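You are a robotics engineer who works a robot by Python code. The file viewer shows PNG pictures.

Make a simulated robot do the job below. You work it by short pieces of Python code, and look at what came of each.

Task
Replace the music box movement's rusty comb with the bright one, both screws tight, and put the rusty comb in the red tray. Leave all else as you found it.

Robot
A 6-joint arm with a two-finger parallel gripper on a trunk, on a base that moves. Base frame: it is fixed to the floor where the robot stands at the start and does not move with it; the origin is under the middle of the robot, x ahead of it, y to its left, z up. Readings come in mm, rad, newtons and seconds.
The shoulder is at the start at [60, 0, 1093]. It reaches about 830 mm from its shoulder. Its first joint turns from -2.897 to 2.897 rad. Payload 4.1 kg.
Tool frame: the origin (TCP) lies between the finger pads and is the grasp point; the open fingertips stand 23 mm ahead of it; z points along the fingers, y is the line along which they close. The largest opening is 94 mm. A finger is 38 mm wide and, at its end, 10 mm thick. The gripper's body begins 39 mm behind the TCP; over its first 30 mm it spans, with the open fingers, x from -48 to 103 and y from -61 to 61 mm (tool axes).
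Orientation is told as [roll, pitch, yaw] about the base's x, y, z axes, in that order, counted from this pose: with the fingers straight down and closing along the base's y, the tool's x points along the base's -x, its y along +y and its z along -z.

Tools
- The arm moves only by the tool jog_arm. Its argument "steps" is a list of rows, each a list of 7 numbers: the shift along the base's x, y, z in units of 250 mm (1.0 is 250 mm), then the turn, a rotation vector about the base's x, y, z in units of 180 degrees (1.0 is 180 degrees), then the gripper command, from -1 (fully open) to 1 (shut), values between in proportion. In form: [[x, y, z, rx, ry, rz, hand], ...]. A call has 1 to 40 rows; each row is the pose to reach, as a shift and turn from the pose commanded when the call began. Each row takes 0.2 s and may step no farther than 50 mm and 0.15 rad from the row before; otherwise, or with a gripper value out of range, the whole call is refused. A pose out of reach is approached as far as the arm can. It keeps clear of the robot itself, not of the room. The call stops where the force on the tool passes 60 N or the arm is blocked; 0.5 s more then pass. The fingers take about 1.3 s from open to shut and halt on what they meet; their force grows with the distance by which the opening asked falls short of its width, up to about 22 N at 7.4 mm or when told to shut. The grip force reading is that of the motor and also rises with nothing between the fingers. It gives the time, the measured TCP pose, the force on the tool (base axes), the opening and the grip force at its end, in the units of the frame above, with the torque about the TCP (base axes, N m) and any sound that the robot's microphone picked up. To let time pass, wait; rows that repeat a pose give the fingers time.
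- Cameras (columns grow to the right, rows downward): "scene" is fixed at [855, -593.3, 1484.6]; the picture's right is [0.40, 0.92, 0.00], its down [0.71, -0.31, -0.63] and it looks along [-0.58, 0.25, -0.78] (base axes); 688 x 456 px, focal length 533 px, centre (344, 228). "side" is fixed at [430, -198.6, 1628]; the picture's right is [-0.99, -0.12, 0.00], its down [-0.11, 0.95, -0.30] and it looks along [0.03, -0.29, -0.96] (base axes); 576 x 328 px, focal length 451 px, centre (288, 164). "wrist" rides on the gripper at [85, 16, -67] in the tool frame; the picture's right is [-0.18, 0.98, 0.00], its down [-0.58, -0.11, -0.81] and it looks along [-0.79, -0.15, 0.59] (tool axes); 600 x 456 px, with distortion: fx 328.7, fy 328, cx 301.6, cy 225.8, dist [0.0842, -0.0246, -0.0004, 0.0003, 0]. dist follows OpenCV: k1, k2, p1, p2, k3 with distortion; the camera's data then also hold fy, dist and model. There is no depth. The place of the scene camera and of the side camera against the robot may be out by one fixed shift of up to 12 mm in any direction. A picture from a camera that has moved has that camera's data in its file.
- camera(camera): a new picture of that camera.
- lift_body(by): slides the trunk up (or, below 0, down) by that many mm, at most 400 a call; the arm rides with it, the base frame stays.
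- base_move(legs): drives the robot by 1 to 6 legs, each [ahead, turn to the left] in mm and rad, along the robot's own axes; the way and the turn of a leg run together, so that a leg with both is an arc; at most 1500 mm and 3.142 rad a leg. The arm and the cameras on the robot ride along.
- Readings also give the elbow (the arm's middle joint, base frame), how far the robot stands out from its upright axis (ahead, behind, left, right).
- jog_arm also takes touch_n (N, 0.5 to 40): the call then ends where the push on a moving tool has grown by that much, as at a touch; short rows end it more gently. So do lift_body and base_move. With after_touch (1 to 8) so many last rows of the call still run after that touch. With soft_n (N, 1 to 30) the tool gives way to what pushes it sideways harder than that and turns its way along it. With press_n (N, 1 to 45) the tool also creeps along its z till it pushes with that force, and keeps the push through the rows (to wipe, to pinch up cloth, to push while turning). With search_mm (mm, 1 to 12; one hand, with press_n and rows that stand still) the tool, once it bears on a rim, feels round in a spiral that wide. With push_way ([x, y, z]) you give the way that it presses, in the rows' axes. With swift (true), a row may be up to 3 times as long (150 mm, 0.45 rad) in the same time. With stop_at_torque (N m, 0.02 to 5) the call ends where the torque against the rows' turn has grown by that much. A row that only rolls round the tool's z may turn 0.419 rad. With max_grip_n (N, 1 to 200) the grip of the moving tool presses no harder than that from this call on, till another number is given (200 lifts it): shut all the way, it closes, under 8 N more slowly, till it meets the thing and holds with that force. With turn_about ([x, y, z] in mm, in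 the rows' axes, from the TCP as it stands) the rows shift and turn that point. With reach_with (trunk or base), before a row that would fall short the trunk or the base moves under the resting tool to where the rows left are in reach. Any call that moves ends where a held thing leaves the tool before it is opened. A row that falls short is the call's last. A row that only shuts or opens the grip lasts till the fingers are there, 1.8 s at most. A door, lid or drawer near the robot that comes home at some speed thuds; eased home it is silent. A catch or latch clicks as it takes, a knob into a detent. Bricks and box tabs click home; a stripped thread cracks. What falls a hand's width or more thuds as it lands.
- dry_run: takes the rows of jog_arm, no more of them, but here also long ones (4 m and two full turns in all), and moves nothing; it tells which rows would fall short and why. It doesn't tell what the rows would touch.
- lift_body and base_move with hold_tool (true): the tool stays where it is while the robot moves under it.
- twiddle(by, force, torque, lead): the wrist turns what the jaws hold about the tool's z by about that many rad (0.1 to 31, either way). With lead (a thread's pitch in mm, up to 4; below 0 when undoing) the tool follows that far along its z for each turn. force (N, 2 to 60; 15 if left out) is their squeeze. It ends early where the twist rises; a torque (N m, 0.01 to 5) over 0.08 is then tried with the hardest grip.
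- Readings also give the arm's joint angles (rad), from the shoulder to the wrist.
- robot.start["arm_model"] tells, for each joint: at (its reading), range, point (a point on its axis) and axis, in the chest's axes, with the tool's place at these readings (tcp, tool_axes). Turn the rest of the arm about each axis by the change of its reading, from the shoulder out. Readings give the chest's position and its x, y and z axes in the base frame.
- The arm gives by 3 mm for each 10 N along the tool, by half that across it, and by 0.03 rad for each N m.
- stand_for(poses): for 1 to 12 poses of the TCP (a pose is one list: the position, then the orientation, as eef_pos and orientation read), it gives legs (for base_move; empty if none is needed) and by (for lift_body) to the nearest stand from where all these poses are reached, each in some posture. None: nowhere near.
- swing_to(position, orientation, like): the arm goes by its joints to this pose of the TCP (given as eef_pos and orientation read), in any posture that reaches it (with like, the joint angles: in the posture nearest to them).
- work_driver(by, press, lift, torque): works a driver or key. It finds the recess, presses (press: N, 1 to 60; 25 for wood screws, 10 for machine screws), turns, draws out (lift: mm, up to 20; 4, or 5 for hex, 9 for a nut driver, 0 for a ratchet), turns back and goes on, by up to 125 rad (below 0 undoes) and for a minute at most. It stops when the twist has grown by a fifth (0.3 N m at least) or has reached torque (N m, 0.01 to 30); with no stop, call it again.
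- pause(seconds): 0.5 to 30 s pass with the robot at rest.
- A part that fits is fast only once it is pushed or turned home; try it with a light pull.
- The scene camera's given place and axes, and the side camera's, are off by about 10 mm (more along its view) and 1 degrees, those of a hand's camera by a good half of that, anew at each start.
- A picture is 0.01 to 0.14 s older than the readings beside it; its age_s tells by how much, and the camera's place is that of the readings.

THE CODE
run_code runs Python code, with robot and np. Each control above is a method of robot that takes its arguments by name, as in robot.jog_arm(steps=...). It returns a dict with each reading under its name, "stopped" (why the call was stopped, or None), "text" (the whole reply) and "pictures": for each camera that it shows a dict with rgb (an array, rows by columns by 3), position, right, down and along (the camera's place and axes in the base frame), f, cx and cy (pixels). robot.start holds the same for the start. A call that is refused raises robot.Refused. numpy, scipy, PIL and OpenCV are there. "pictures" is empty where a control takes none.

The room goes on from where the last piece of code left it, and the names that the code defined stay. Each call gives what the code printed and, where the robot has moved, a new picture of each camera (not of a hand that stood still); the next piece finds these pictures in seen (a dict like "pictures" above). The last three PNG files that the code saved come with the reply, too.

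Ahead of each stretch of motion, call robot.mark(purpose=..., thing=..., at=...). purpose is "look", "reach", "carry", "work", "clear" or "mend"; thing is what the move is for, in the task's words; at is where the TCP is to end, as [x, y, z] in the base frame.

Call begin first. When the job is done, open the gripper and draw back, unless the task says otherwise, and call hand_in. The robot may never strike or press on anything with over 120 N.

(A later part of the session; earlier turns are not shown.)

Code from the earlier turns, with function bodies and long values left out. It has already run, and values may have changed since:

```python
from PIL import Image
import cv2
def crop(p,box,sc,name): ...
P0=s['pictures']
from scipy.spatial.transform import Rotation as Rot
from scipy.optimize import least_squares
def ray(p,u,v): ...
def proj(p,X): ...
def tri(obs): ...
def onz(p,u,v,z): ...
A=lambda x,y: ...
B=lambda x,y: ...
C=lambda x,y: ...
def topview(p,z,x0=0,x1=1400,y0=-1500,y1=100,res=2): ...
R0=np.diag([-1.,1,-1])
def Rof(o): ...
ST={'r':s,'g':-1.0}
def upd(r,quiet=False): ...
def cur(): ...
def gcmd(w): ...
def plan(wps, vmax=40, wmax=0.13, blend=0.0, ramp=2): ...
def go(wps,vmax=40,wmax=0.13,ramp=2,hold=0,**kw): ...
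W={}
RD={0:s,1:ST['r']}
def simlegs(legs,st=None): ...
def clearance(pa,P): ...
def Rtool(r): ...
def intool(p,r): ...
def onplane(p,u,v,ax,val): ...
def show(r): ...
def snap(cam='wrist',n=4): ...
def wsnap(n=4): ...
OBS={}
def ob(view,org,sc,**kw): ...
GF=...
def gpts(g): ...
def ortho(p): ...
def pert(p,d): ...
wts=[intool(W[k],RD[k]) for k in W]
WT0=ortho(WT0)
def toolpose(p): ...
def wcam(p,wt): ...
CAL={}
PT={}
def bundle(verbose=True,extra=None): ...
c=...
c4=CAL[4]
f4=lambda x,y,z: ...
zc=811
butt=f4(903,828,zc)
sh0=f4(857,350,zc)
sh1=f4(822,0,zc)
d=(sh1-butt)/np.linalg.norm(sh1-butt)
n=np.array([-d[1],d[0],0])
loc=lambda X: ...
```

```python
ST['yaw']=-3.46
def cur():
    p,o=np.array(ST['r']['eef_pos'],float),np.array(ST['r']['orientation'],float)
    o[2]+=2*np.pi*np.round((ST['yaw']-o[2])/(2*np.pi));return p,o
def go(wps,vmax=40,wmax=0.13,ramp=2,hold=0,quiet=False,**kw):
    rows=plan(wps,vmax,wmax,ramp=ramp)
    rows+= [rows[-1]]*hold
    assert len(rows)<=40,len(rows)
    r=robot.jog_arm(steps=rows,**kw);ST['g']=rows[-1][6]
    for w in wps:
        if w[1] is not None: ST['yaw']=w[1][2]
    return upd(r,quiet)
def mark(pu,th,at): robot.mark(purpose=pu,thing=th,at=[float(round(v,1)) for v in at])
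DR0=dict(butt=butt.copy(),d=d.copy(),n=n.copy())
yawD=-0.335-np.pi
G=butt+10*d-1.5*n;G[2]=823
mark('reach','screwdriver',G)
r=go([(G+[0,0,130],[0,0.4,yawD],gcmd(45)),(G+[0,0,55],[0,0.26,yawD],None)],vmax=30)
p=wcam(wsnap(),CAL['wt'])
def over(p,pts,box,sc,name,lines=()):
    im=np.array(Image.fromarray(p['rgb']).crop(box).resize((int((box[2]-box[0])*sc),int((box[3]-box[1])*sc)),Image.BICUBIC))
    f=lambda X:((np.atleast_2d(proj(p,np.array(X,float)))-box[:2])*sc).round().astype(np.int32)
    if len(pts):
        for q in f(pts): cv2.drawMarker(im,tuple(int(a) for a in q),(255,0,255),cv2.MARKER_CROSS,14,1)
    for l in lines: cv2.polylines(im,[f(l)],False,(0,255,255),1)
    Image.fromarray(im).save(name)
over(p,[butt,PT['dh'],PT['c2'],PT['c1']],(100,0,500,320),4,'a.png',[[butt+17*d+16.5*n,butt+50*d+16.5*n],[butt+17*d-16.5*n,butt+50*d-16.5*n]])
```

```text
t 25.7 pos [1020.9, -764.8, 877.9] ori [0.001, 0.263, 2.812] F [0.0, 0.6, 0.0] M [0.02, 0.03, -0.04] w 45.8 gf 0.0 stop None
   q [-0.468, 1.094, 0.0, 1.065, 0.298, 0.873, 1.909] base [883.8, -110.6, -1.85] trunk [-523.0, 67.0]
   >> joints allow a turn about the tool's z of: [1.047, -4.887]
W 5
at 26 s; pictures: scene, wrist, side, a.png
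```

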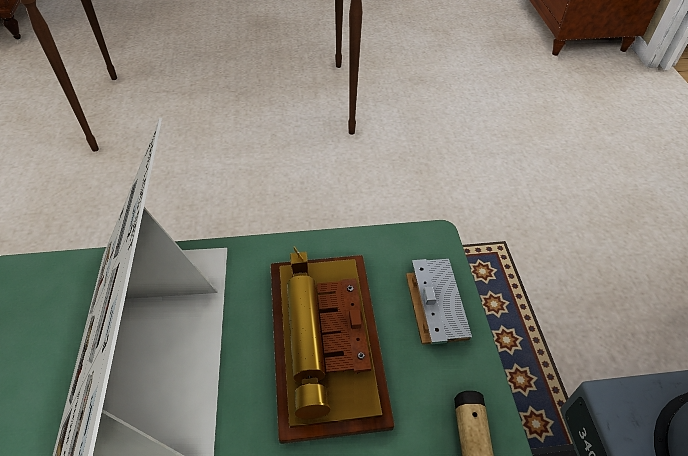

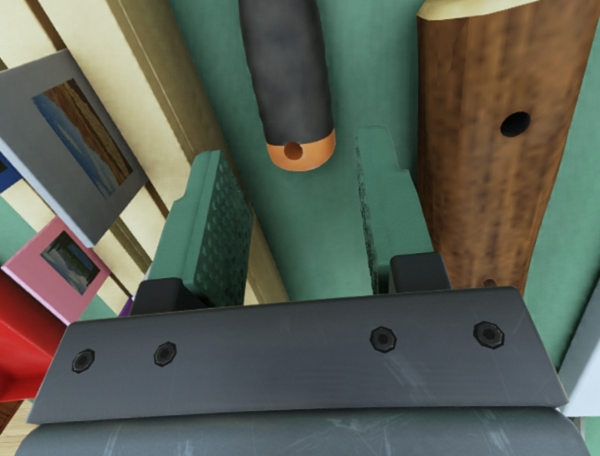

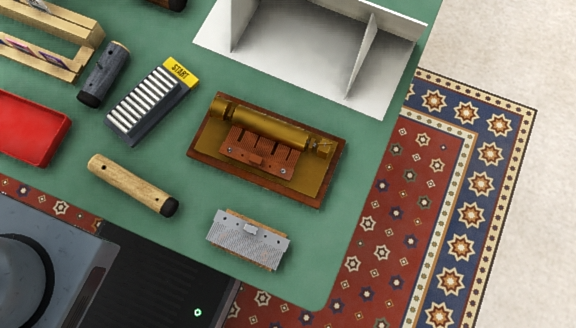

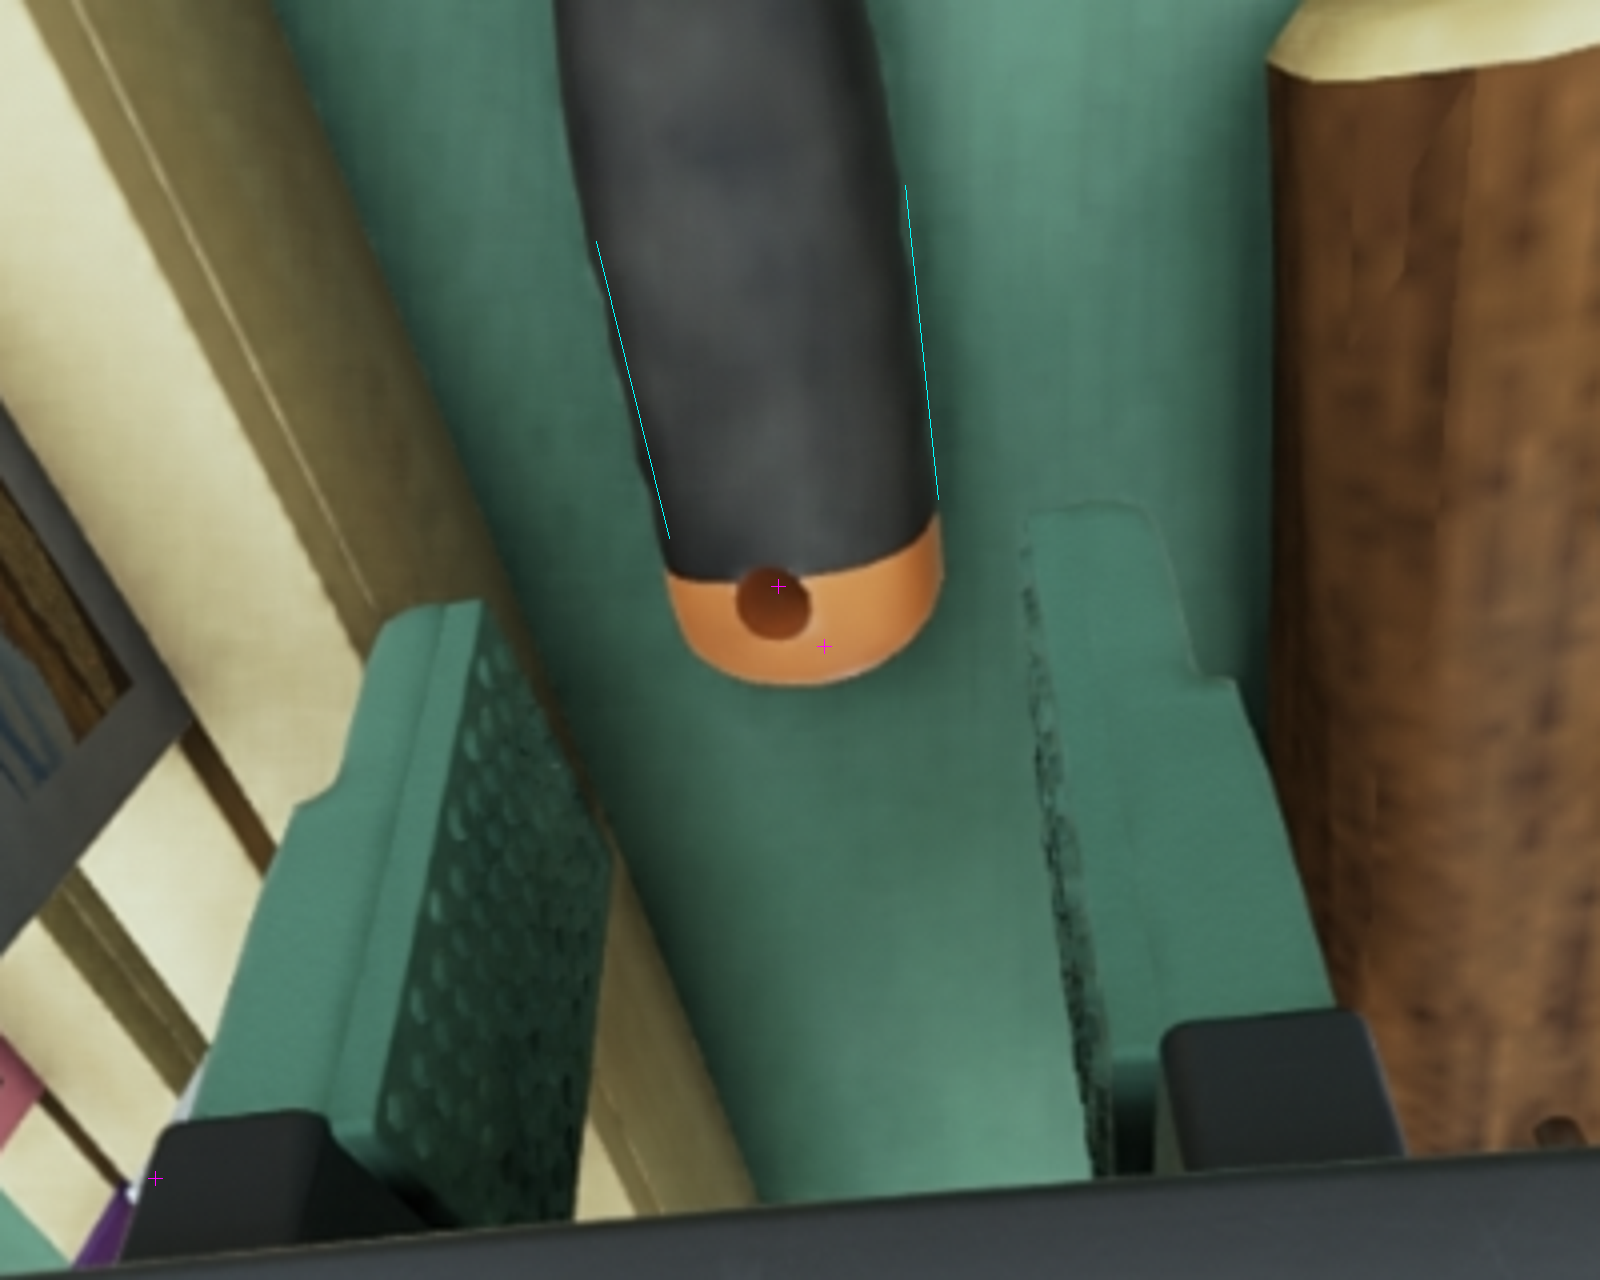

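```python
ob(5,(100,0),4,dh=(773,603));ob(5,(0,0),1,lh=(515.3,124.5),c3=(88,247))
bundle(['dh','lh','c3','rk','b1','s1','s2','pc','wb'])
c4=CAL[4];zc=PT['dh'][2]-16
butt=f4(903,828,zc);sh0=f4(857,350,zc);sh1=f4(822,0,zc)
d=(sh1-butt)/np.linalg.norm(sh1-butt);n=np.array([-d[1],d[0],0]);print(butt,sh0,sh1,d,np.arctan2(d[1],d[0]))
f5=lambda x,y,z:onz(CAL[5],100+x/4,y/4,z)
for a,b in[((664,572),(938,510)),((590,240),(908,185))]: print(loc(f5(*a,zc)),loc(f5(*b,zc)))
print('rack foot',loc(f5(762,1200,zc-16.5)),loc(f5(275,0,zc-16.5)),'hole',loc(PT['dh']))
print('tcp',loc(cur()[0]),loc(toolpose(W[5])[1]))
```

```text
cost 20.6035887202856 wrist [2.31 1.45 0.27] [-0.33  0.26  0.07] scene [ 2.37 -3.   -5.83] [1.28 0.37 0.58] side [  7.46  -1.88 -13.21] [ 0.37 -0.53  0.37] g [ 24.45 -47.61  38.97  21.38  46.1   17.38  22.09]
 view 0 [-0.24  0.9   0.97] [ 0.07 -0.09 -0.11]
 view 1 [-0.33 -1.08 -0.52] [-0.11 -0.02 -0.04]
 view 2 [ 1.13  0.4  -1.45] [0.07 0.15 0.11]
 view 4 [-0.04  0.23  0.87] [-0.01  0.02 -0.05]
 view 5 [-0.09 -0.25 -0.58] [ 0.01 -0.03  0.07]
grip res [ 0.15 -0.08 -0.05  0.05 -0.05 -0.16  0.12  0.2  -2.13 -0.37 -1.25 -0.23 -0.1  -0.43 -1.32 -1.79 -0.56  0.19 -0.84  2.86]
s1 [ 481.3  -416.1   850.35] maxres 0.2
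s2 [ 581.03 -444.04  850.78] maxres 0.2
rk [ 886.54 -678.75  845.44] maxres 0.1
b1 [1186.08 -508.72  812.15] maxres 0.0
dh [1026.07 -760.68  828.91] maxres 0.2
lh [1003.38 -839.66  845.22] maxres 0.3
c3 [1050.25 -703.68  888.01] maxres 0.2
pc [1043.79 -942.1   818.04] maxres 0.4
wb [ 306.38 -553.54  801.65] maxres 0.2
[1010.56 -757.16  812.91] [1108.93 -792.88  812.91] [1169.34 -814.33  812.91] [ 0.94 -0.34  0.  ] -0.34564242641719
[ 14.27  16.89 812.91] [ 17.14 -17.14 812.91]
[ 51.02  15.94 812.91] [ 50.87 -17.4  812.91]
rack foot [-126.17   32.23  796.41] [ 74.23  46.33 796.41] hole [ 15.78   1.94 828.91]
tcp [ 12.32  -3.69 877.9 ] [ 11.92  -1.32 877.9 ]
at 26 s; pictures: none, as the robot has not moved
```

```python
DR0=dict(butt=butt.copy(),d=d.copy(),n=n.copy())
p0,o0=cur();yawD=-0.343-np.pi
G=p0+1.7*n-1.0*d;G[2]=824
mark('reach','screwdriver',G)
rows=plan([(G+[0,0,35],[0,0.26,yawD],None),(G-[0,0,5],None,None)],vmax=5,ramp=0)
last=list(rows[-1]);last[2]+=3/250;rows.append(last)
r=upd(robot.jog_arm(steps=rows,touch_n=3,after_touch=1))
wsnap();print(loc(cur()[0]),loc(toolpose(W[max(W)])[1]))
```

```text
t 29.1 pos [1020.2, -760.8, 831.3] ori [0.0, 0.264, 2.793] F [-0.1, 0.4, -0.5] M [0.01, 0.04, -0.01] w 45.8 gf 0.0 stop None
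   q [-0.468, 1.18, 0.0, 1.058, 0.319, 0.792, 1.894] base [883.8, -110.6, -1.85] trunk [-523.0, 67.0]
   >> joints allow a turn about the tool's z of: [1.047, -4.887] | a touch in row 12; it went on from row 13
W 6
[ 10.3   -0.16 831.3 ] [  9.22   1.72 829.26]
at 29 s; pictures: scene, wrist, side
```

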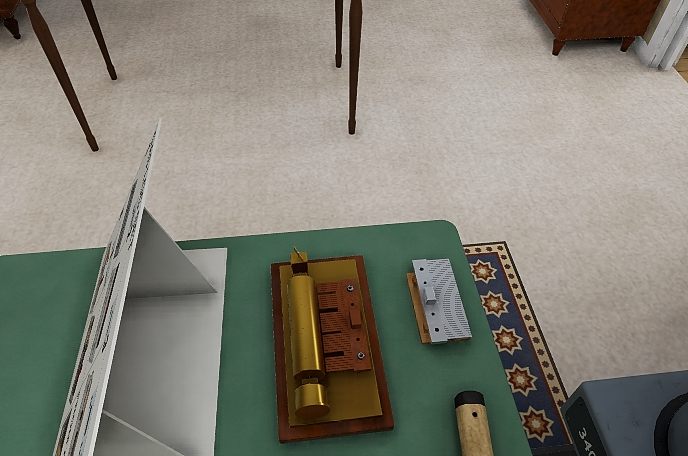

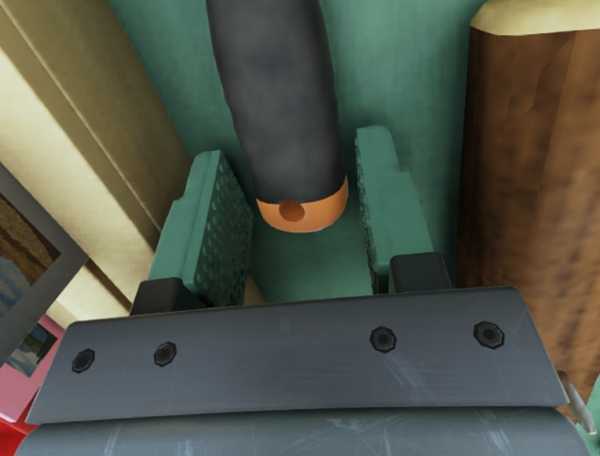

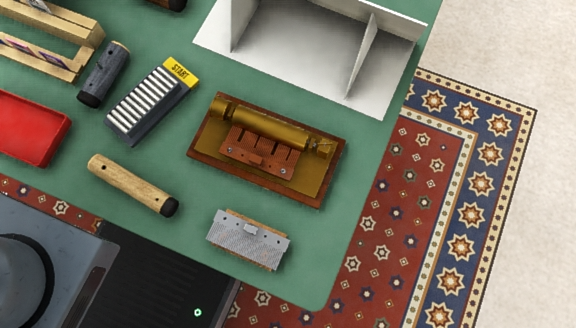

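```python
crop(W[6],(180,0,420,260),5,'a.png')
ob(6,(0,0),1,dh=(291.7,211.3))
bundle(['dh','lh','c3','rk','b1','s1','s2','pc','wb'])
def totool(k,X):
    c=CAL[k];M=np.array([c['right'],c['down'],c['along']]);wt=CAL['wt'];M0=np.array([wt['right'],wt['down'],wt['along']]).T
    return wt['position']+M0@(M@(np.array(X)-c['position']))
print('hole top in tool',totool(6,PT['dh']),'axis under hole',totool(6,PT['dh']-[0,0,16]))
```

```text
cost 20.98038117517997 wrist [2.4  1.48 0.32] [-0.33  0.21  0.08] scene [ 2.29 -3.23 -5.61] [1.27 0.35 0.56] side [  7.3   -1.89 -13.11] [ 0.36 -0.56  0.36] g [ 24.51 -47.61  38.98  21.39  46.11  17.39  22.08]
 view 0 [-0.26  0.9   0.83] [ 0.07 -0.07 -0.12]
 view 1 [-0.33 -1.11 -0.55] [-0.11 -0.   -0.05]
 view 2 [ 1.2   0.17 -1.63] [0.08 0.15 0.11]
 view 4 [-0.17  0.32  0.95] [-0.    0.03 -0.05]
 view 5 [-0.39 -0.06 -0.22] [ 0.02 -0.02  0.07]
 view 6 [ 0.42 -0.23 -0.35] [-0.01 -0.01 -0.  ]
grip res [ 0.16 -0.07 -0.06  0.05 -0.06 -0.17  0.13  0.19 -2.12 -0.38 -1.24 -0.26 -0.07 -0.4  -1.25 -1.81 -0.57  0.18 -0.85  2.82]
s1 [ 481.42 -416.2   850.28] maxres 0.2
s2 [ 581.17 -444.18  850.75] maxres 0.2
rk [ 886.71 -679.06  845.52] maxres 0.1
b1 [1185.63 -508.95  812.74] maxres 0.0
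dh [1025.84 -760.57  829.68] maxres 0.2
lh [1003.2  -839.37  845.89] maxres 0.3
c3 [1050.02 -703.67  888.55] maxres 0.2
pc [1043.49 -941.45  819.01] maxres 0.4
wb [ 306.43 -553.62  801.49] maxres 0.2
hole top in tool [ 5.82 -0.34  0.76] axis under hole [ 1.67 -0.37 16.21]
at 29 s; pictures: a.png
```

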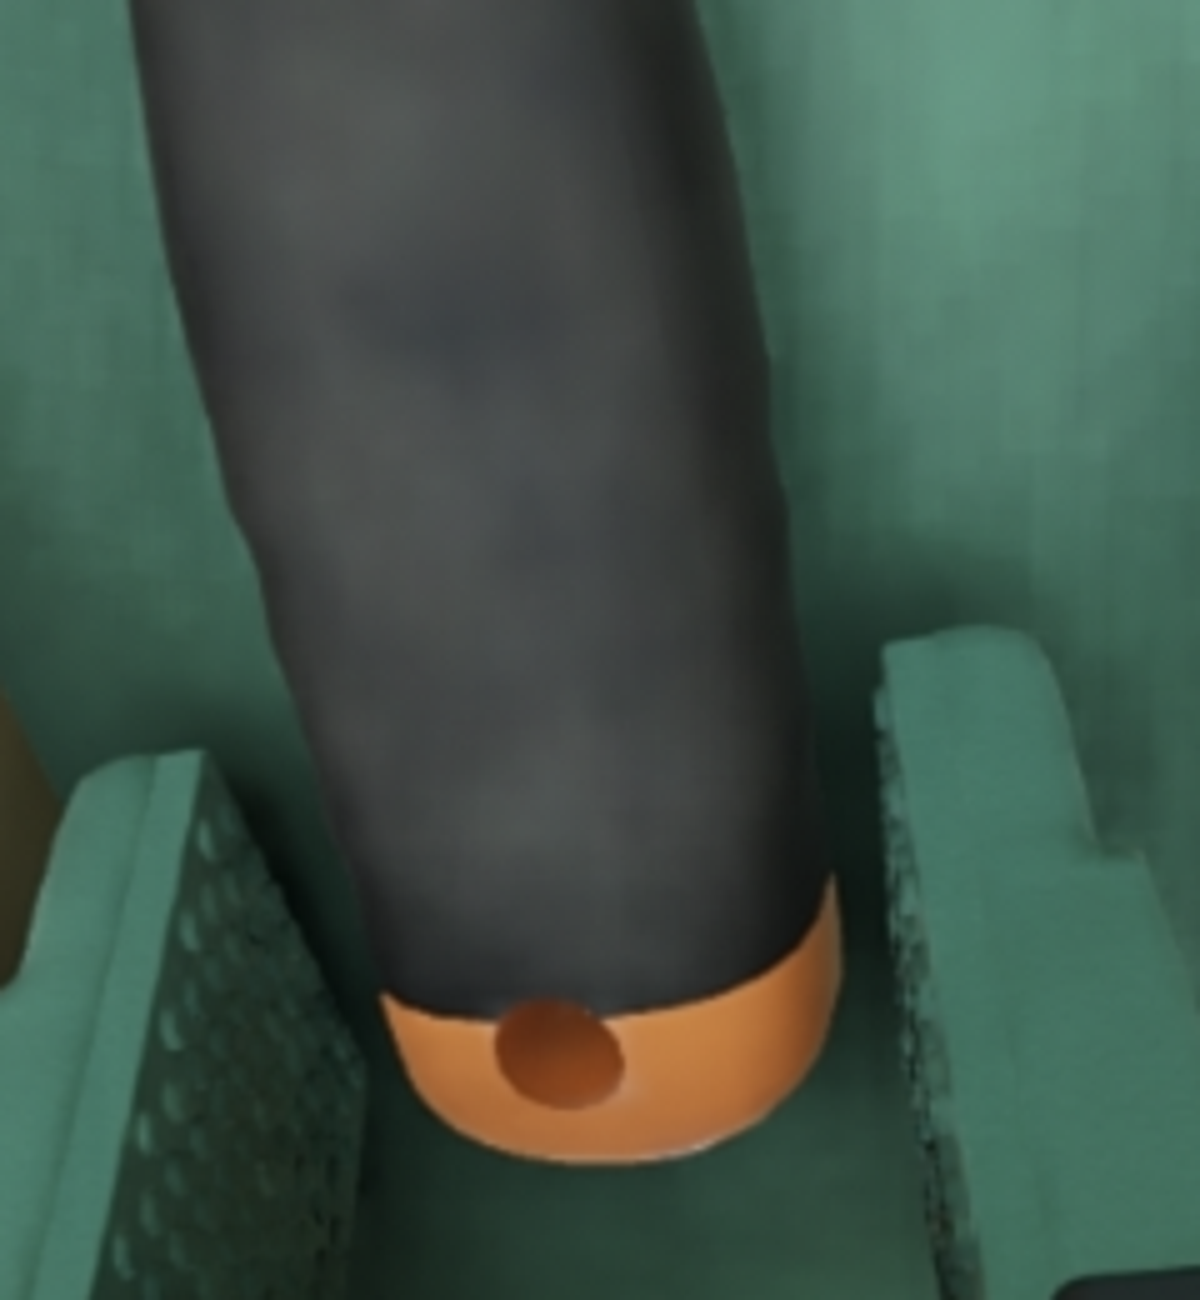

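```python
p0,o0=cur()
G=p0+[0,0,-3.5]
mark('reach','screwdriver',G)
rows=plan([(G,[0,0.14,o0[2]],None)],ramp=1);rows.append(list(rows[-1]));rows.append(rows[-1][:6]+[1.0])
r=upd(robot.jog_arm(steps=rows));ST['g']=1.0
wsnap();GR1=(cur(),toolpose(W[max(W)]))
```

```text
t 30.9 pos [1021.2, -760.4, 826.1] ori [0.001, 0.132, 2.795] F [0.6, -0.3, -0.2] M [-0.02, -0.02, 0.0] w 32.3 gf 21.9 stop None
   q [-0.499, 1.225, 0.0, 0.963, 0.145, 0.887, 2.051] base [883.8, -110.6, -1.85] trunk [-523.0, 67.0]
   >> mean force: [-0.17, 0.01, 0.04] | joints allow a turn about the tool's z of: [0.873, -5.061]
W 7
at 31 s; pictures: scene, wrist, side
```

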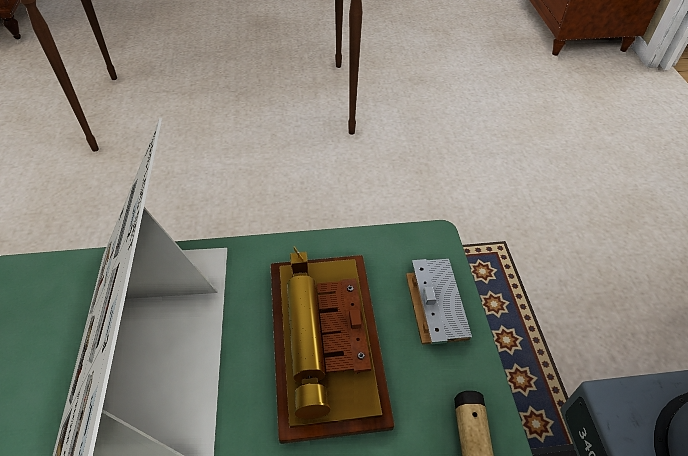

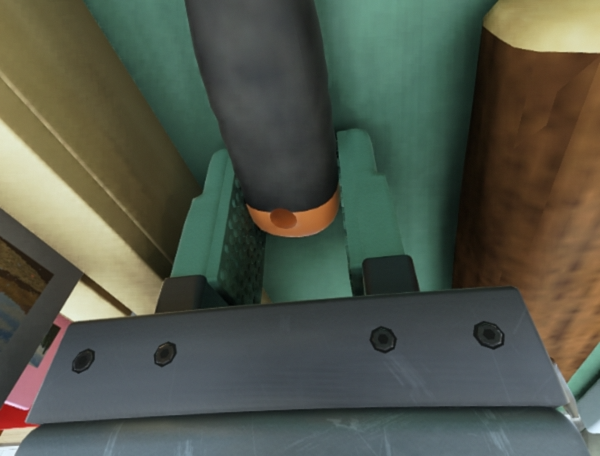

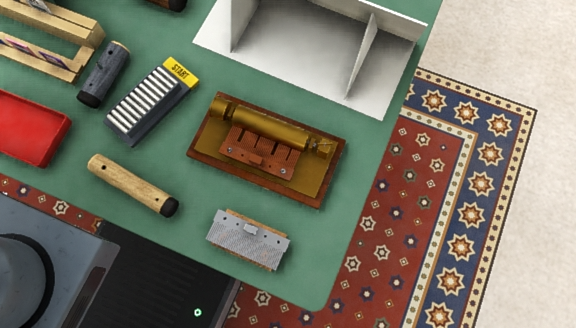

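```python
p0,o0=cur()
mark('carry','screwdriver',p0+[0,0,110])
r=go([(p0+[0,0,110],None,None)],vmax=20)
wsnap()
im=topview({**CAL['side'],'rgb':seen['side']['rgb']},799,350,1100,-850,-150,1).copy()
for x in range(400,1101,100):
    cv2.line(im,(0,1100-x),(800,1100-x),(255,255,0),1);cv2.putText(im,str(x),(0,1100-x-2),0,.4,(255,255,255))
for y in range(-200,-900,-100):
    cv2.line(im,(-150-y,0),(-150-y,800),(255,255,0),1);cv2.putText(im,str(y),(-150-y,12),0,.4,(255,255,255))
Image.fromarray(im).save('a.png')
# driver's profile from the top view
zc=813.5;c4=CAL[4];butt=f4(903,828,zc);sh1=f4(822,0,zc);d=(sh1-butt)/np.linalg.norm(sh1-butt);n=np.array([-d[1],d[0],0])
ss,tt=np.meshgrid(np.arange(-10,175,.125),np.arange(-25,25,.125))
X=butt+ss[...,None]*d+tt[...,None]*n
uv=proj(c4,X.reshape(-1,3)).reshape(ss.shape+(2,)).astype(np.float32)
rect=cv2.remap(W[4]['rgb'],uv[...,0]-.5,uv[...,1]-.5,cv2.INTER_CUBIC);Image.fromarray(rect).save('b.png')
gr=lambda im:(im[...,1].astype(float)-im[...,0])
g=gr(rect)
for s_ in [0,1,2,4,6,8,10,12,15,20,25,30,35,40,45,50,55,60,65,70,75,78,82,86,90,94,98,100,102,104,106,110,130,150]:
    col=g[:,int((s_+10)*8)];bg=(col[:20].mean()+col[-20:].mean())/2;fg=col[190:210].mean();m=np.where(col<(bg+fg)/2)[0]
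    print(s_,round((m[-1]-m[0])/16,1),round((m[-1]+m[0])/16-25,1),end=' | ')
```

```text
t 33.0 pos [1020.6, -761.9, 935.0] ori [0.002, 0.137, 2.794] F [-0.3, -0.6, -0.7] M [0.0, 0.04, 0.02] w 32.3 gf 22.3 stop None
   q [-0.499, 1.014, 0.0, 1.025, 0.134, 1.031, 2.073] base [883.8, -110.6, -1.85] trunk [-523.0, 67.0]
   >> joints allow a turn about the tool's z of: [0.873, -5.061]
W 8
0 6.4 0.8 | 1 7.9 0.5 | 2 9.8 0.2 | 4 13.4 0.1 | 6 15.4 -0.1 | 8 16.6 -0.3 | 10 17.1 -0.3 | 12 17.2 -0.4 | 15 17.4 -0.4 | 20 16.8 -0.4 | 25 16.9 -0.8 | 30 17.3 -0.7 | 35 16.8 -0.5 | 40 16.8 -0.4 | 45 16.2 0.0 | 50 16.4 -0.1 | 55 16.2 -0.2 | 60 16.0 -0.2 | 65 15.3 -0.1 | 70 14.4 -0.2 | 75 13.5 -0.1 | 78 13.2 -0.1 | 82 13.1 0.1 | 86 13.0 0.0 | 90 13.4 -0.1 | 94 13.9 0.1 | 98 13.3 0.3 | 100 12.5 0.4 | 102 10.9 0.4 | 104 6.8 -0.4 | 106 3.5 -0.2 | 110 3.1 -0.1 | 130 3.1 -0.1 | 150 2.9 0.2 |
at 33 s; pictures: scene, wrist, side, a.png, b.png
```

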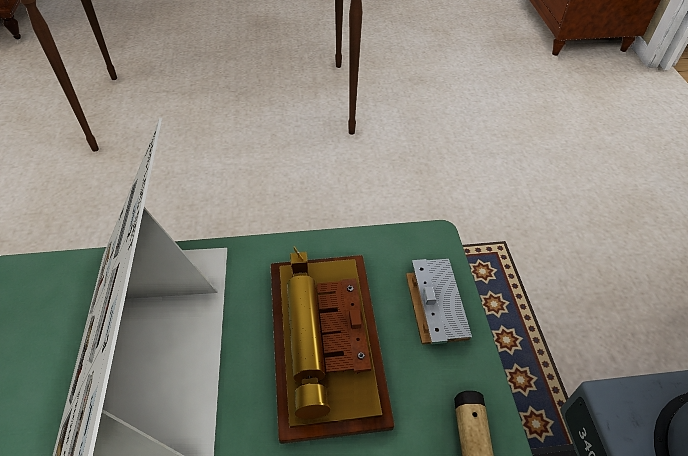

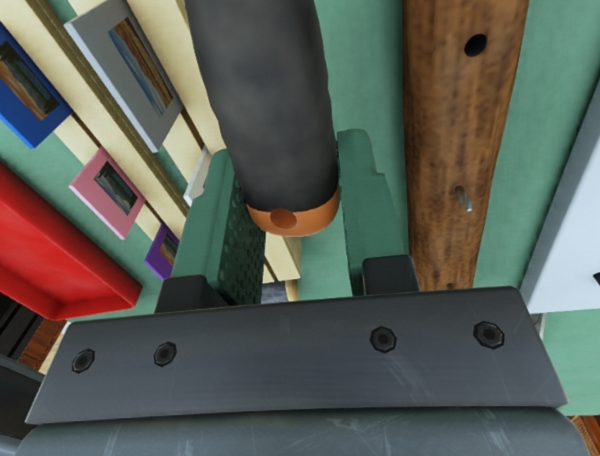

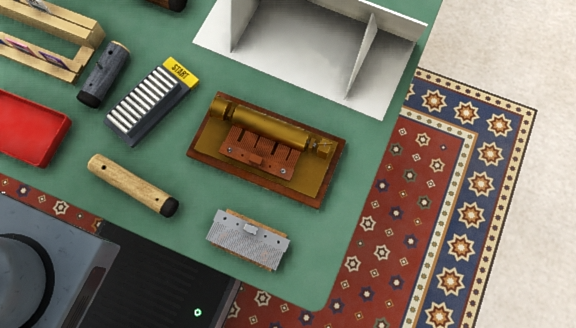

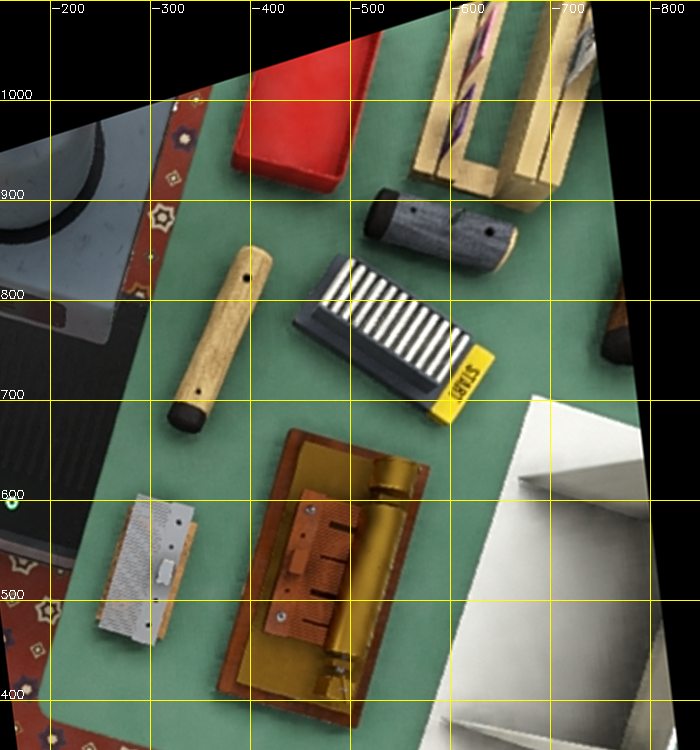

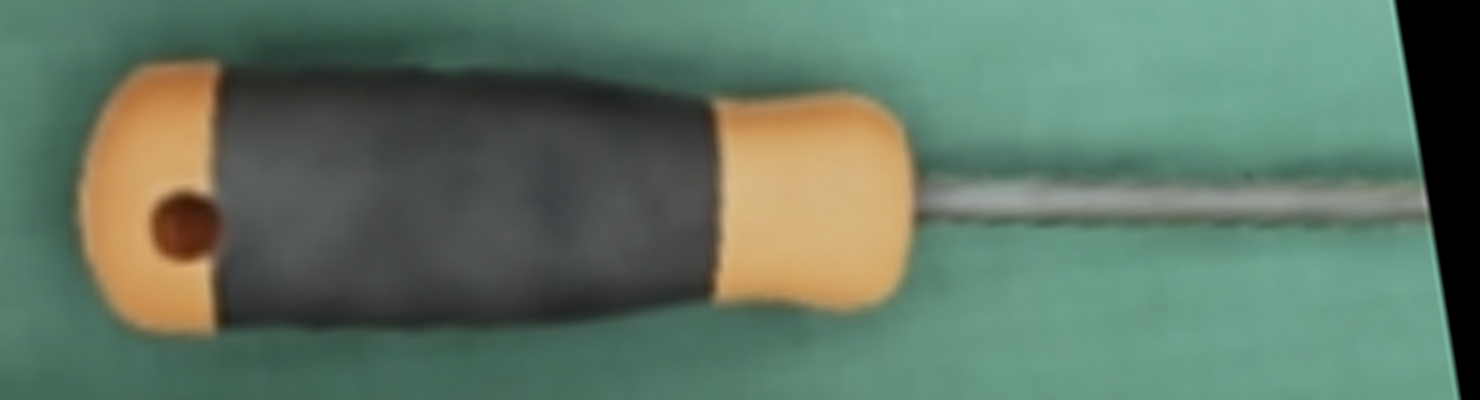

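```python
from scipy.ndimage import map_coordinates,gaussian_filter
PS=np.array([0,1,2,4,6,8,10,14,17,18,40,55,60,65,70,75,79.5,86,90,94,98,101,103,104.5])
PR=np.array([3,7,9.8,13.2,15.2,16.3,16.8,17,17,16.5,16.4,16.0,15.6,14.9,14.0,13.1,12.7,12.7,13.2,13.7,13.1,11.6,9,3.1])
def axis_of(x): return np.array([np.sin(x[3])*np.cos(x[4]),np.sin(x[4]),np.cos(x[3])*np.cos(x[4])])
def contour(x,cam,smin=22,smax=180):
    b=np.array(x[:3]);a=axis_of(x);v=cam['position']-b;sc=v@a;e1=v-sc*a;D=np.linalg.norm(e1);e1/=D;e2=np.cross(a,e1)
    L=[]
    for sg in(1,-1):
        s_=np.arange(smin,97,2.5);r_=np.interp(s_,PS,PR);dr=(np.interp(s_+2,PS,PR)-np.interp(s_-2,PS,PR))/4
        c=np.clip((r_+dr*(sc-s_))/D,-1,1)
        L.append(b+s_[:,None]*a+r_[:,None]*(c[:,None]*e1+sg*np.sqrt(1-c*c)[:,None]*e2))
        s0=sc+(96-sc)*D/(D-13.7) if sc<96 else 105
        s_=np.linspace(max(s0,105)+4,smax,20);c=2.9/D
        L.append(b+s_[:,None]*a+2.9*(c*e1+sg*np.sqrt(1-c*c)*e2))
    for s_,r_ in((17.3,16.8),(79.5,12.7)):
        ph=np.linspace(-1.1,1.1,16);L.append(b+s_*a+r_*(np.cos(ph)[:,None]*e1+np.sin(ph)[:,None]*e2))
    return L
def fitdrv(rgb,x0,cam=None,use=(0,1,2,3,4,5),smin=22,prior=None,name='a.png',box=(150,0,420,320),sc=4):
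    cam=cam or CAL['wt'];im=gaussian_filter(cv2.cvtColor(rgb,cv2.COLOR_RGB2LAB).astype(float)*[1,2,2],(.6,.6,0));x=np.array(x0,float)
    for rng in(9,6,4,2.5,2,2):
        L=[contour(x,cam,smin)[i] for i in use];U=[proj(cam,l) for l in L]
        N=np.vstack([np.gradient(u,axis=0)[:,::-1]*[1,-1] for u in U]);N/=np.linalg.norm(N,axis=1)[:,None];U=np.vstack(U)
        t=np.arange(-rng,rng+.01,.2);Q=U[:,None]+t[None,:,None]*N[:,None]
        V=np.stack([map_coordinates(im[...,k],[Q[...,1]-.5,Q[...,0]-.5],order=3,mode='nearest') for k in range(3)],-1)
        G_=np.linalg.norm(np.gradient(V,axis=1),axis=-1);j=G_.argmax(1);T=Q[np.arange(len(U)),j]
        X=np.vstack(L)-cam['position'];ok=(U[:,1]>3)&(U[:,1]<318-(U[:,0]-71)*.081)&(G_.max(1)>.8)&(j>0)&(j<len(t)-1)&((X@cam['along'])/np.linalg.norm(X,axis=1)>.7)
        def res(x):
            e=((proj(cam,np.vstack([contour(x,cam,smin)[i] for i in use]))-T)*N).sum(1)[ok]
            return np.r_[e,prior(x)] if prior else e
        so=least_squares(res,x,loss='cauchy',f_scale=.7,x_scale=[1,1,1,.01,.01]);x=so.x
    a=axis_of(x);print('butt',x[:3],'deg',np.degrees(x[3:]),'s15',x[:3]+15*a,'tip',x[:3]+LD*a,'n',ok.sum(),'med',np.median(abs(so.fun)).round(2))
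    over({**cam,'rgb':rgb},[x[:3]+LD*a],box,sc,name,[l for l in contour(x,cam,smin) if ((l-cam['position'])@cam['along']).min()>20])
    return x
LD=190.
th=np.radians(82.3);xd=np.r_[np.array([3.4,0,12])-15.5*np.array([np.sin(th),0,np.cos(th)]),th,0]
xd=fitdrv(W[8]['rgb'],xd,use=(0,2,4))
xd=fitdrv(W[8]['rgb'],xd,use=(0,2,4),prior=lambda x:[(x[3]-th)*50]*40)
TZ=799.;SP=np.array([785,-695,TZ])
def tcp_for(pt_tool,world,o): return np.array(world,float)-Rof(o).as_matrix()@R0@np.array(pt_tool)
oV=[0,-xd[3],yawD];tipT=xd[:3]+LD*axis_of(xd)
pV=tcp_for(tipT,SP,oV);print(pV)
wp=[(pV+[15,-5,75],[0,-1.3,yawD],None),(pV+[0,0,16],oV,None)]
print(robot.dry_run(steps=plan(wp))['text'])
```

```text
butt [-8.89 -0.86  9.24] deg [80.24  1.22] s15 [ 5.89 -0.54 11.79] tip [178.31   3.17  41.45] n 45 med 0.33
butt [-10.06  -1.11  10.41] deg [82.3   1.58] s15 [ 4.8  -0.7  12.42] tip [178.15   4.12  35.88] n 44 med 0.01
[ 797.38 -695.04  980.35]
every row is in reach
at 33 s; pictures: scene, wrist, side, a.png
```

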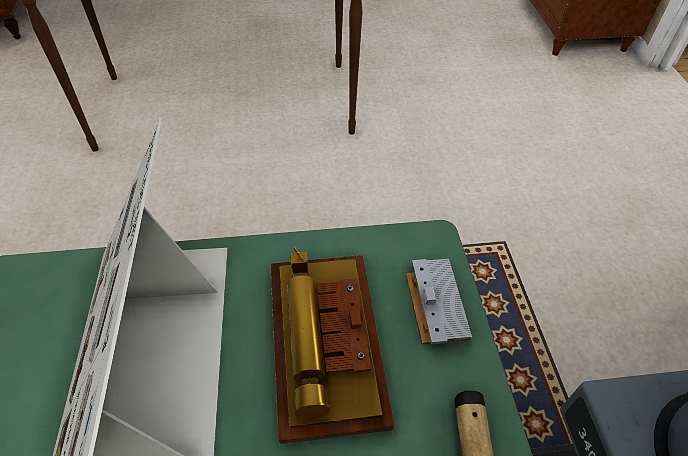

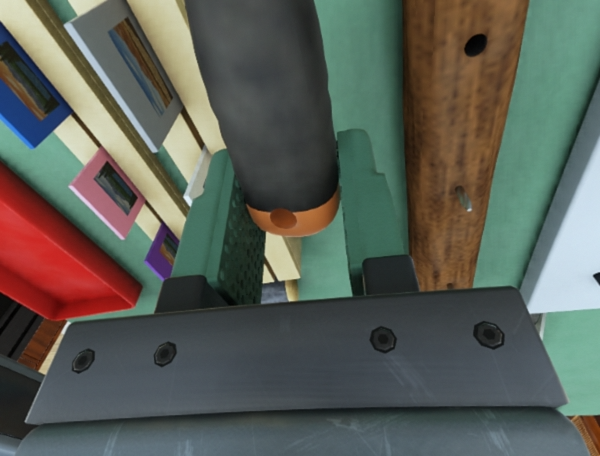

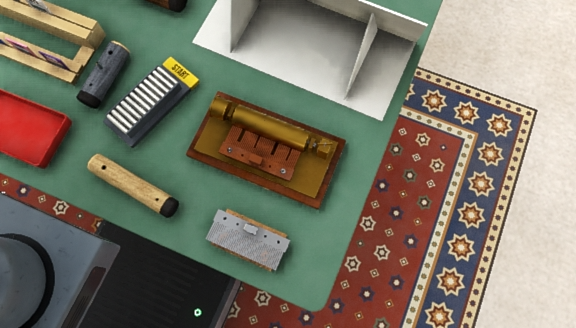

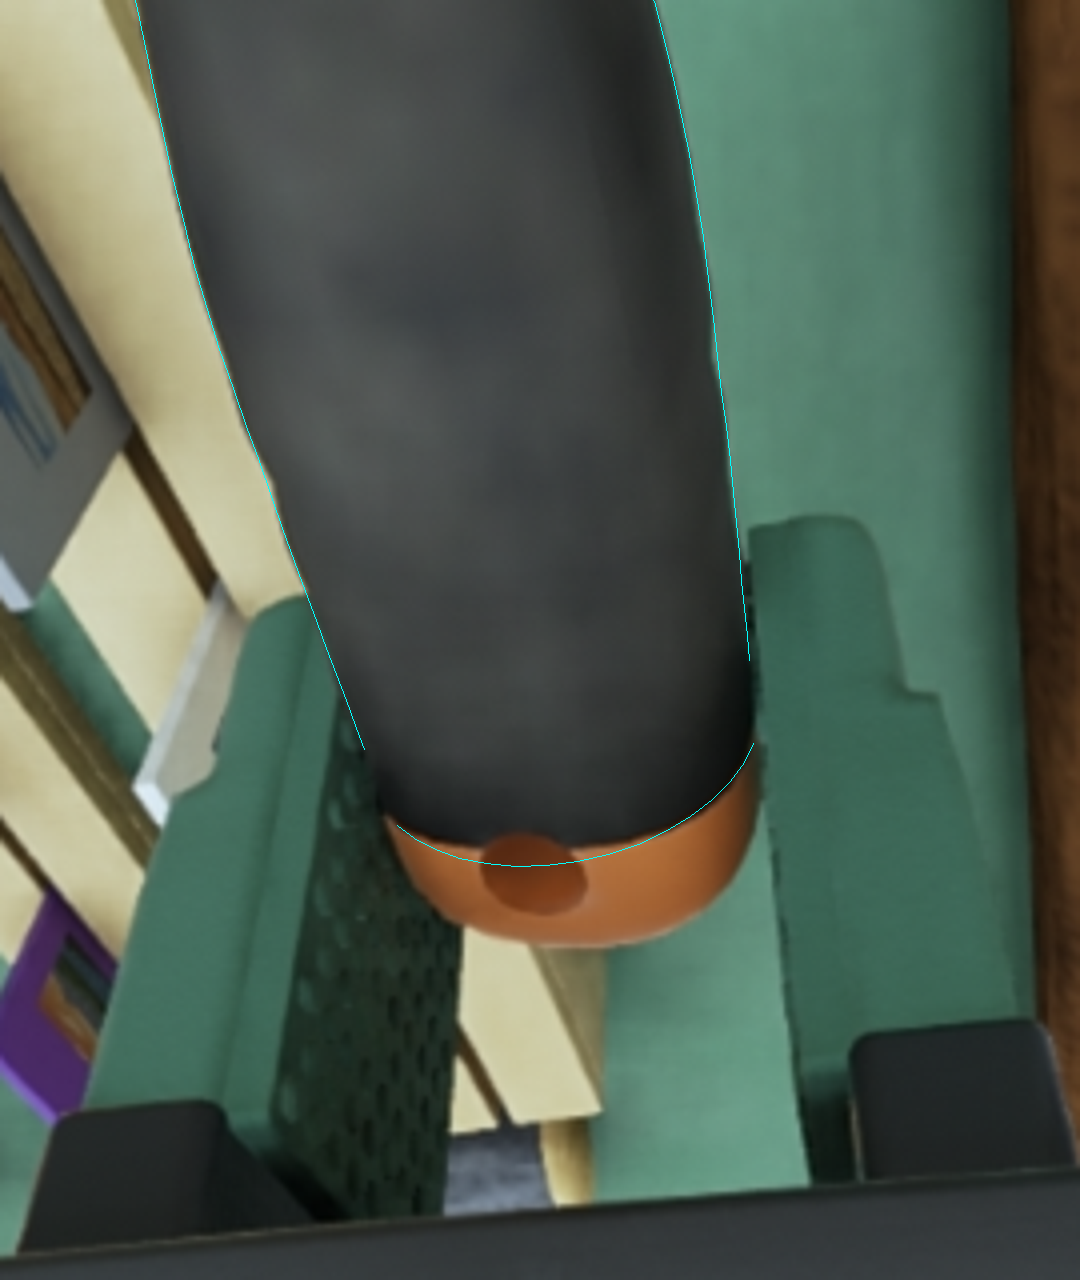

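```python
mark('carry','screwdriver',pV)
r=go(wp,wmax=0.12)
wsnap();sd=snap('side')
R,t=toolpose(W[max(W)])
over({**CAL['side'],'rgb':sd['rgb']},[t+R@tipT,SP],(80,0,220,90),9,'a.png',[[t+R@tipT,t+R@(xd[:3]+105*axis_of(xd))]])
```

```text
t 36.6 pos [797.3, -695.3, 998.3] ori [-0.035, -1.439, 2.83] F [-0.6, 0.2, 2.4] M [0.14, 0.09, -0.01] w 32.3 gf 22.2 stop None
   q [-0.44, 1.162, 0.0, 1.025, -1.15, 1.894, 2.285] base [883.8, -110.6, -1.85] trunk [-523.0, 67.0]
   >> joints allow a turn about the tool's z of: [0.698, -5.236]
W 9
at 37 s; pictures: scene, wrist, side, a.png
```

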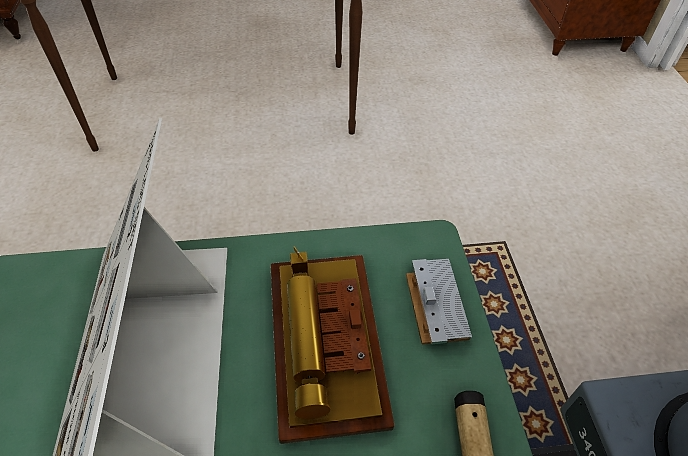

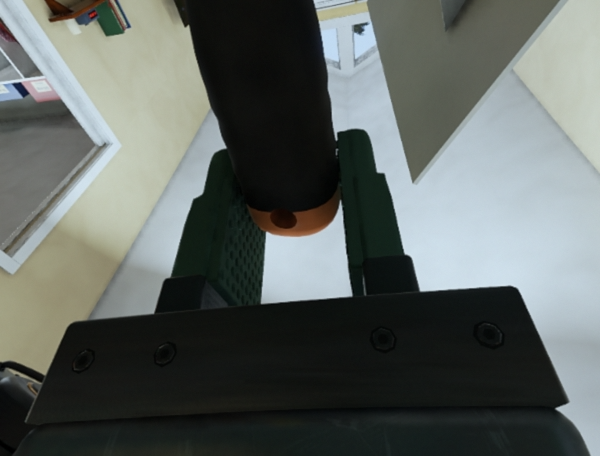

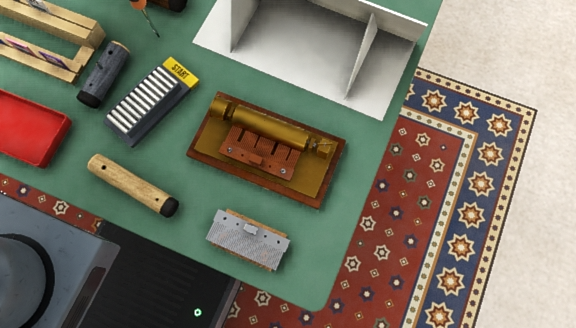

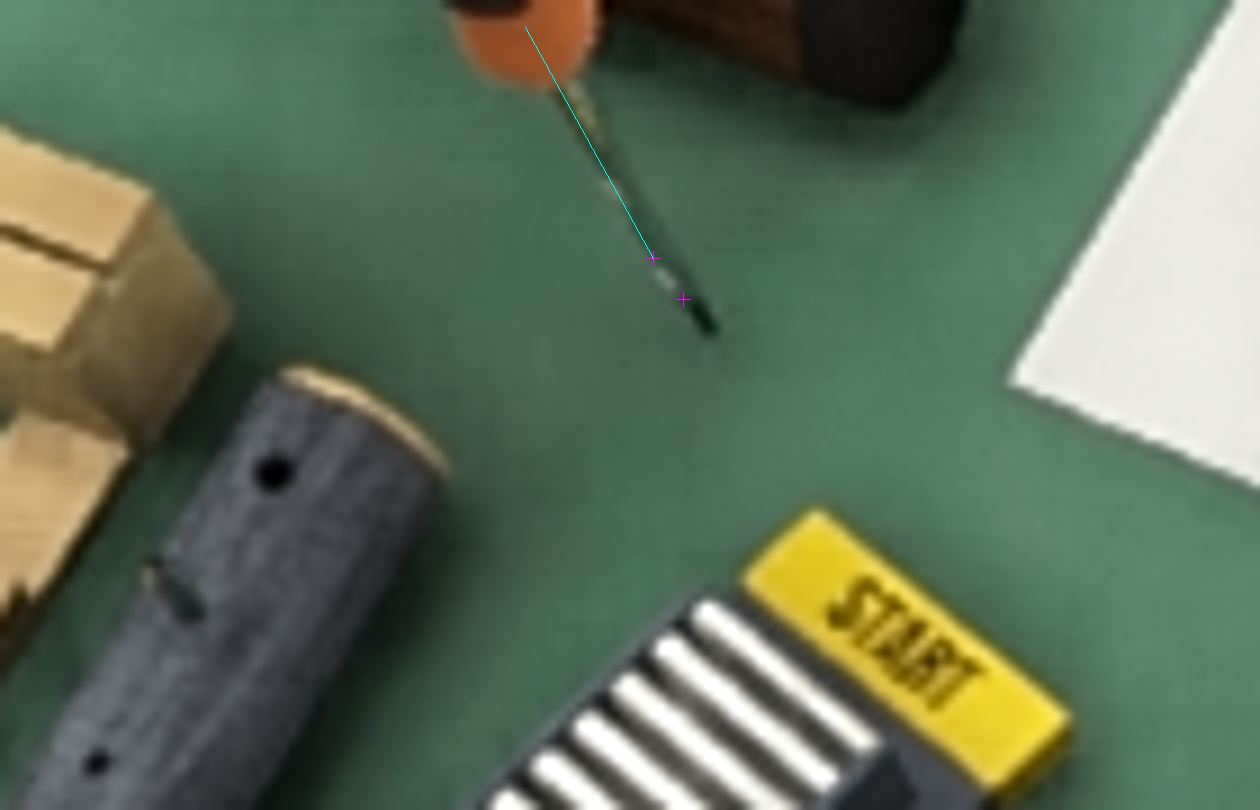

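```python
r=upd(robot.pause(seconds=0.5))
tipW=onz(CAL['side'],80+716/9,335/9,799);print(tipW,'tool',R.T@(tipW-t),t)
print(R.T@(tipW-t)-xd[:3],np.linalg.norm(R.T@(tipW-t)-xd[:3]))
o_,d_=ray(CAL[2],300+1132/9,40+930/9);k=((DR0['butt']-o_)@DR0['n'])/(d_@DR0['n']);print('tip as it lay',loc(o_+k*d_))
```

```text
t 37.1 pos [797.4, -695.1, 998.3] ori [-0.024, -1.437, 2.819] F [0.7, 0.0, 3.8] M [0.06, 0.01, -0.01] w 32.3 gf 21.9 stop None
   q [-0.44, 1.161, 0.0, 1.028, -1.15, 1.892, 2.288] base [883.8, -110.6, -1.85] trunk [-523.0, 67.0]
   >> mean force: [0.52, 0.53, 4.04]
[ 775.36 -686.56  799.  ] tool [196.16   1.87  50.04] [ 797.94 -693.66 1000.06]
[206.22   2.98  39.63] 210.013939687243
tip as it lay [211.58  -0.01 796.38]
at 37 s; pictures: scene, wrist, side
```

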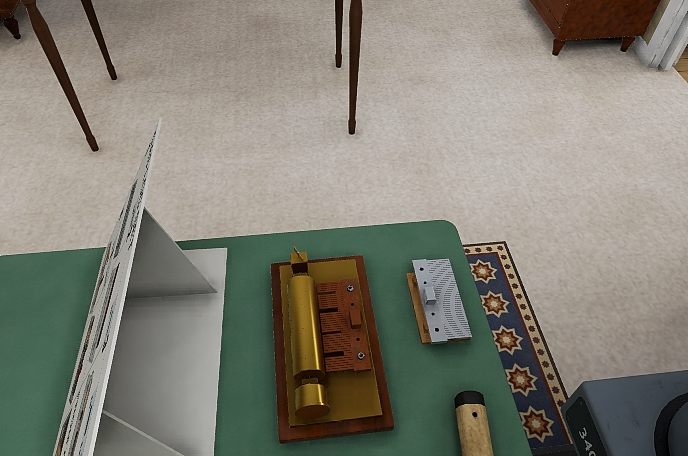

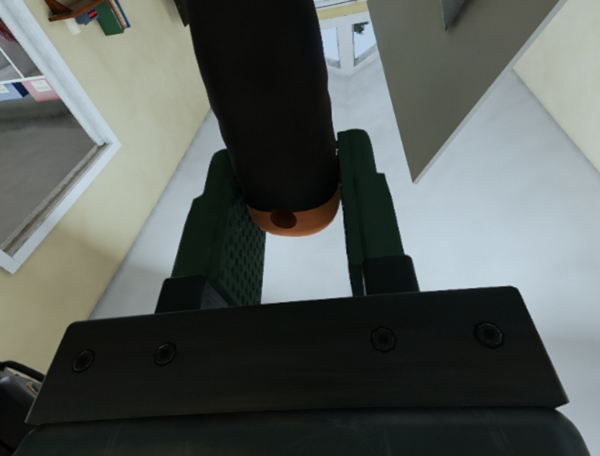

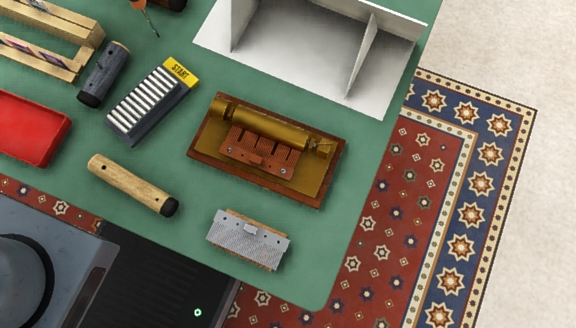

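```python
LD=208.
def pivot(dang,pt_tool,shift,n_,grip=None,**kw):
    R=Rtool(ST['r']);ax=R[:,1].copy();ax[2]=0;ax/=np.linalg.norm(ax)
    rows=[[*(np.array(shift,float)*f/250),*(ax*dang*f/np.pi),1.0] for f in np.arange(1,n_+1)/n_]
    if grip: kw['max_grip_n']=grip
    return upd(robot.jog_arm(steps=[[float(v) for v in q] for q in rows],turn_about=[float(v) for v in R@np.array(pt_tool,float)],**kw))
mark('work','screwdriver',[786,-692,975])
r=pivot(0.7,(5,0,12),(0,0,-3.5),9,grip=9)
wsnap();sd=snap('side')
def drvcheck(x0,ontable=True,cam='side',pic=None,box=(80,0,220,90),sc=9,**kw):
    k=max(W);R,t=toolpose(W[k])
    pr=(lambda x:list((t+R@(x[:3]+LD*axis_of(x))-tipW)/6)*6) if ontable else None
    x=fitdrv(W[k]['rgb'],x0,prior=pr,**kw);tp=t+R@(x[:3]+LD*axis_of(x));print('tip world',tp)
    over({**CAL[cam],'rgb':(pic or snap(cam))['rgb']},[tp],box,sc,'b.png',[[tp,t+R@(x[:3]+105*axis_of(x))]])
    return x
th=np.radians(79)-0.7;x0=np.r_[np.array([2,-.5,11])-15*np.array([np.sin(th),0,np.cos(th)]),th,0]
xd=drvcheck(x0,use=(0,2,4))
```

```text
t 39.2 pos [790.6, -692.3, 1000.5] ori [0.005, -0.74, 2.795] F [0.6, 0.3, -0.7] M [-0.02, 0.0, 0.01] w 32.3 gf 8.7 stop None
   q [-0.344, 0.857, 0.0, 1.25, -0.675, 1.421, 2.22] base [883.8, -110.6, -1.85] trunk [-523.0, 67.0]
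   >> joints allow a turn about the tool's z of: [0.698, -5.236]
W 10
butt [-1.63  0.4  -6.69] deg [43.81 -1.48] s15 [8.76 0.01 4.13] tip [142.33  -4.96 143.35] n 54 med 0.22
tip world [ 801.67 -690.17  798.79]
at 39 s; pictures: scene, wrist, side, a.png, b.png
```

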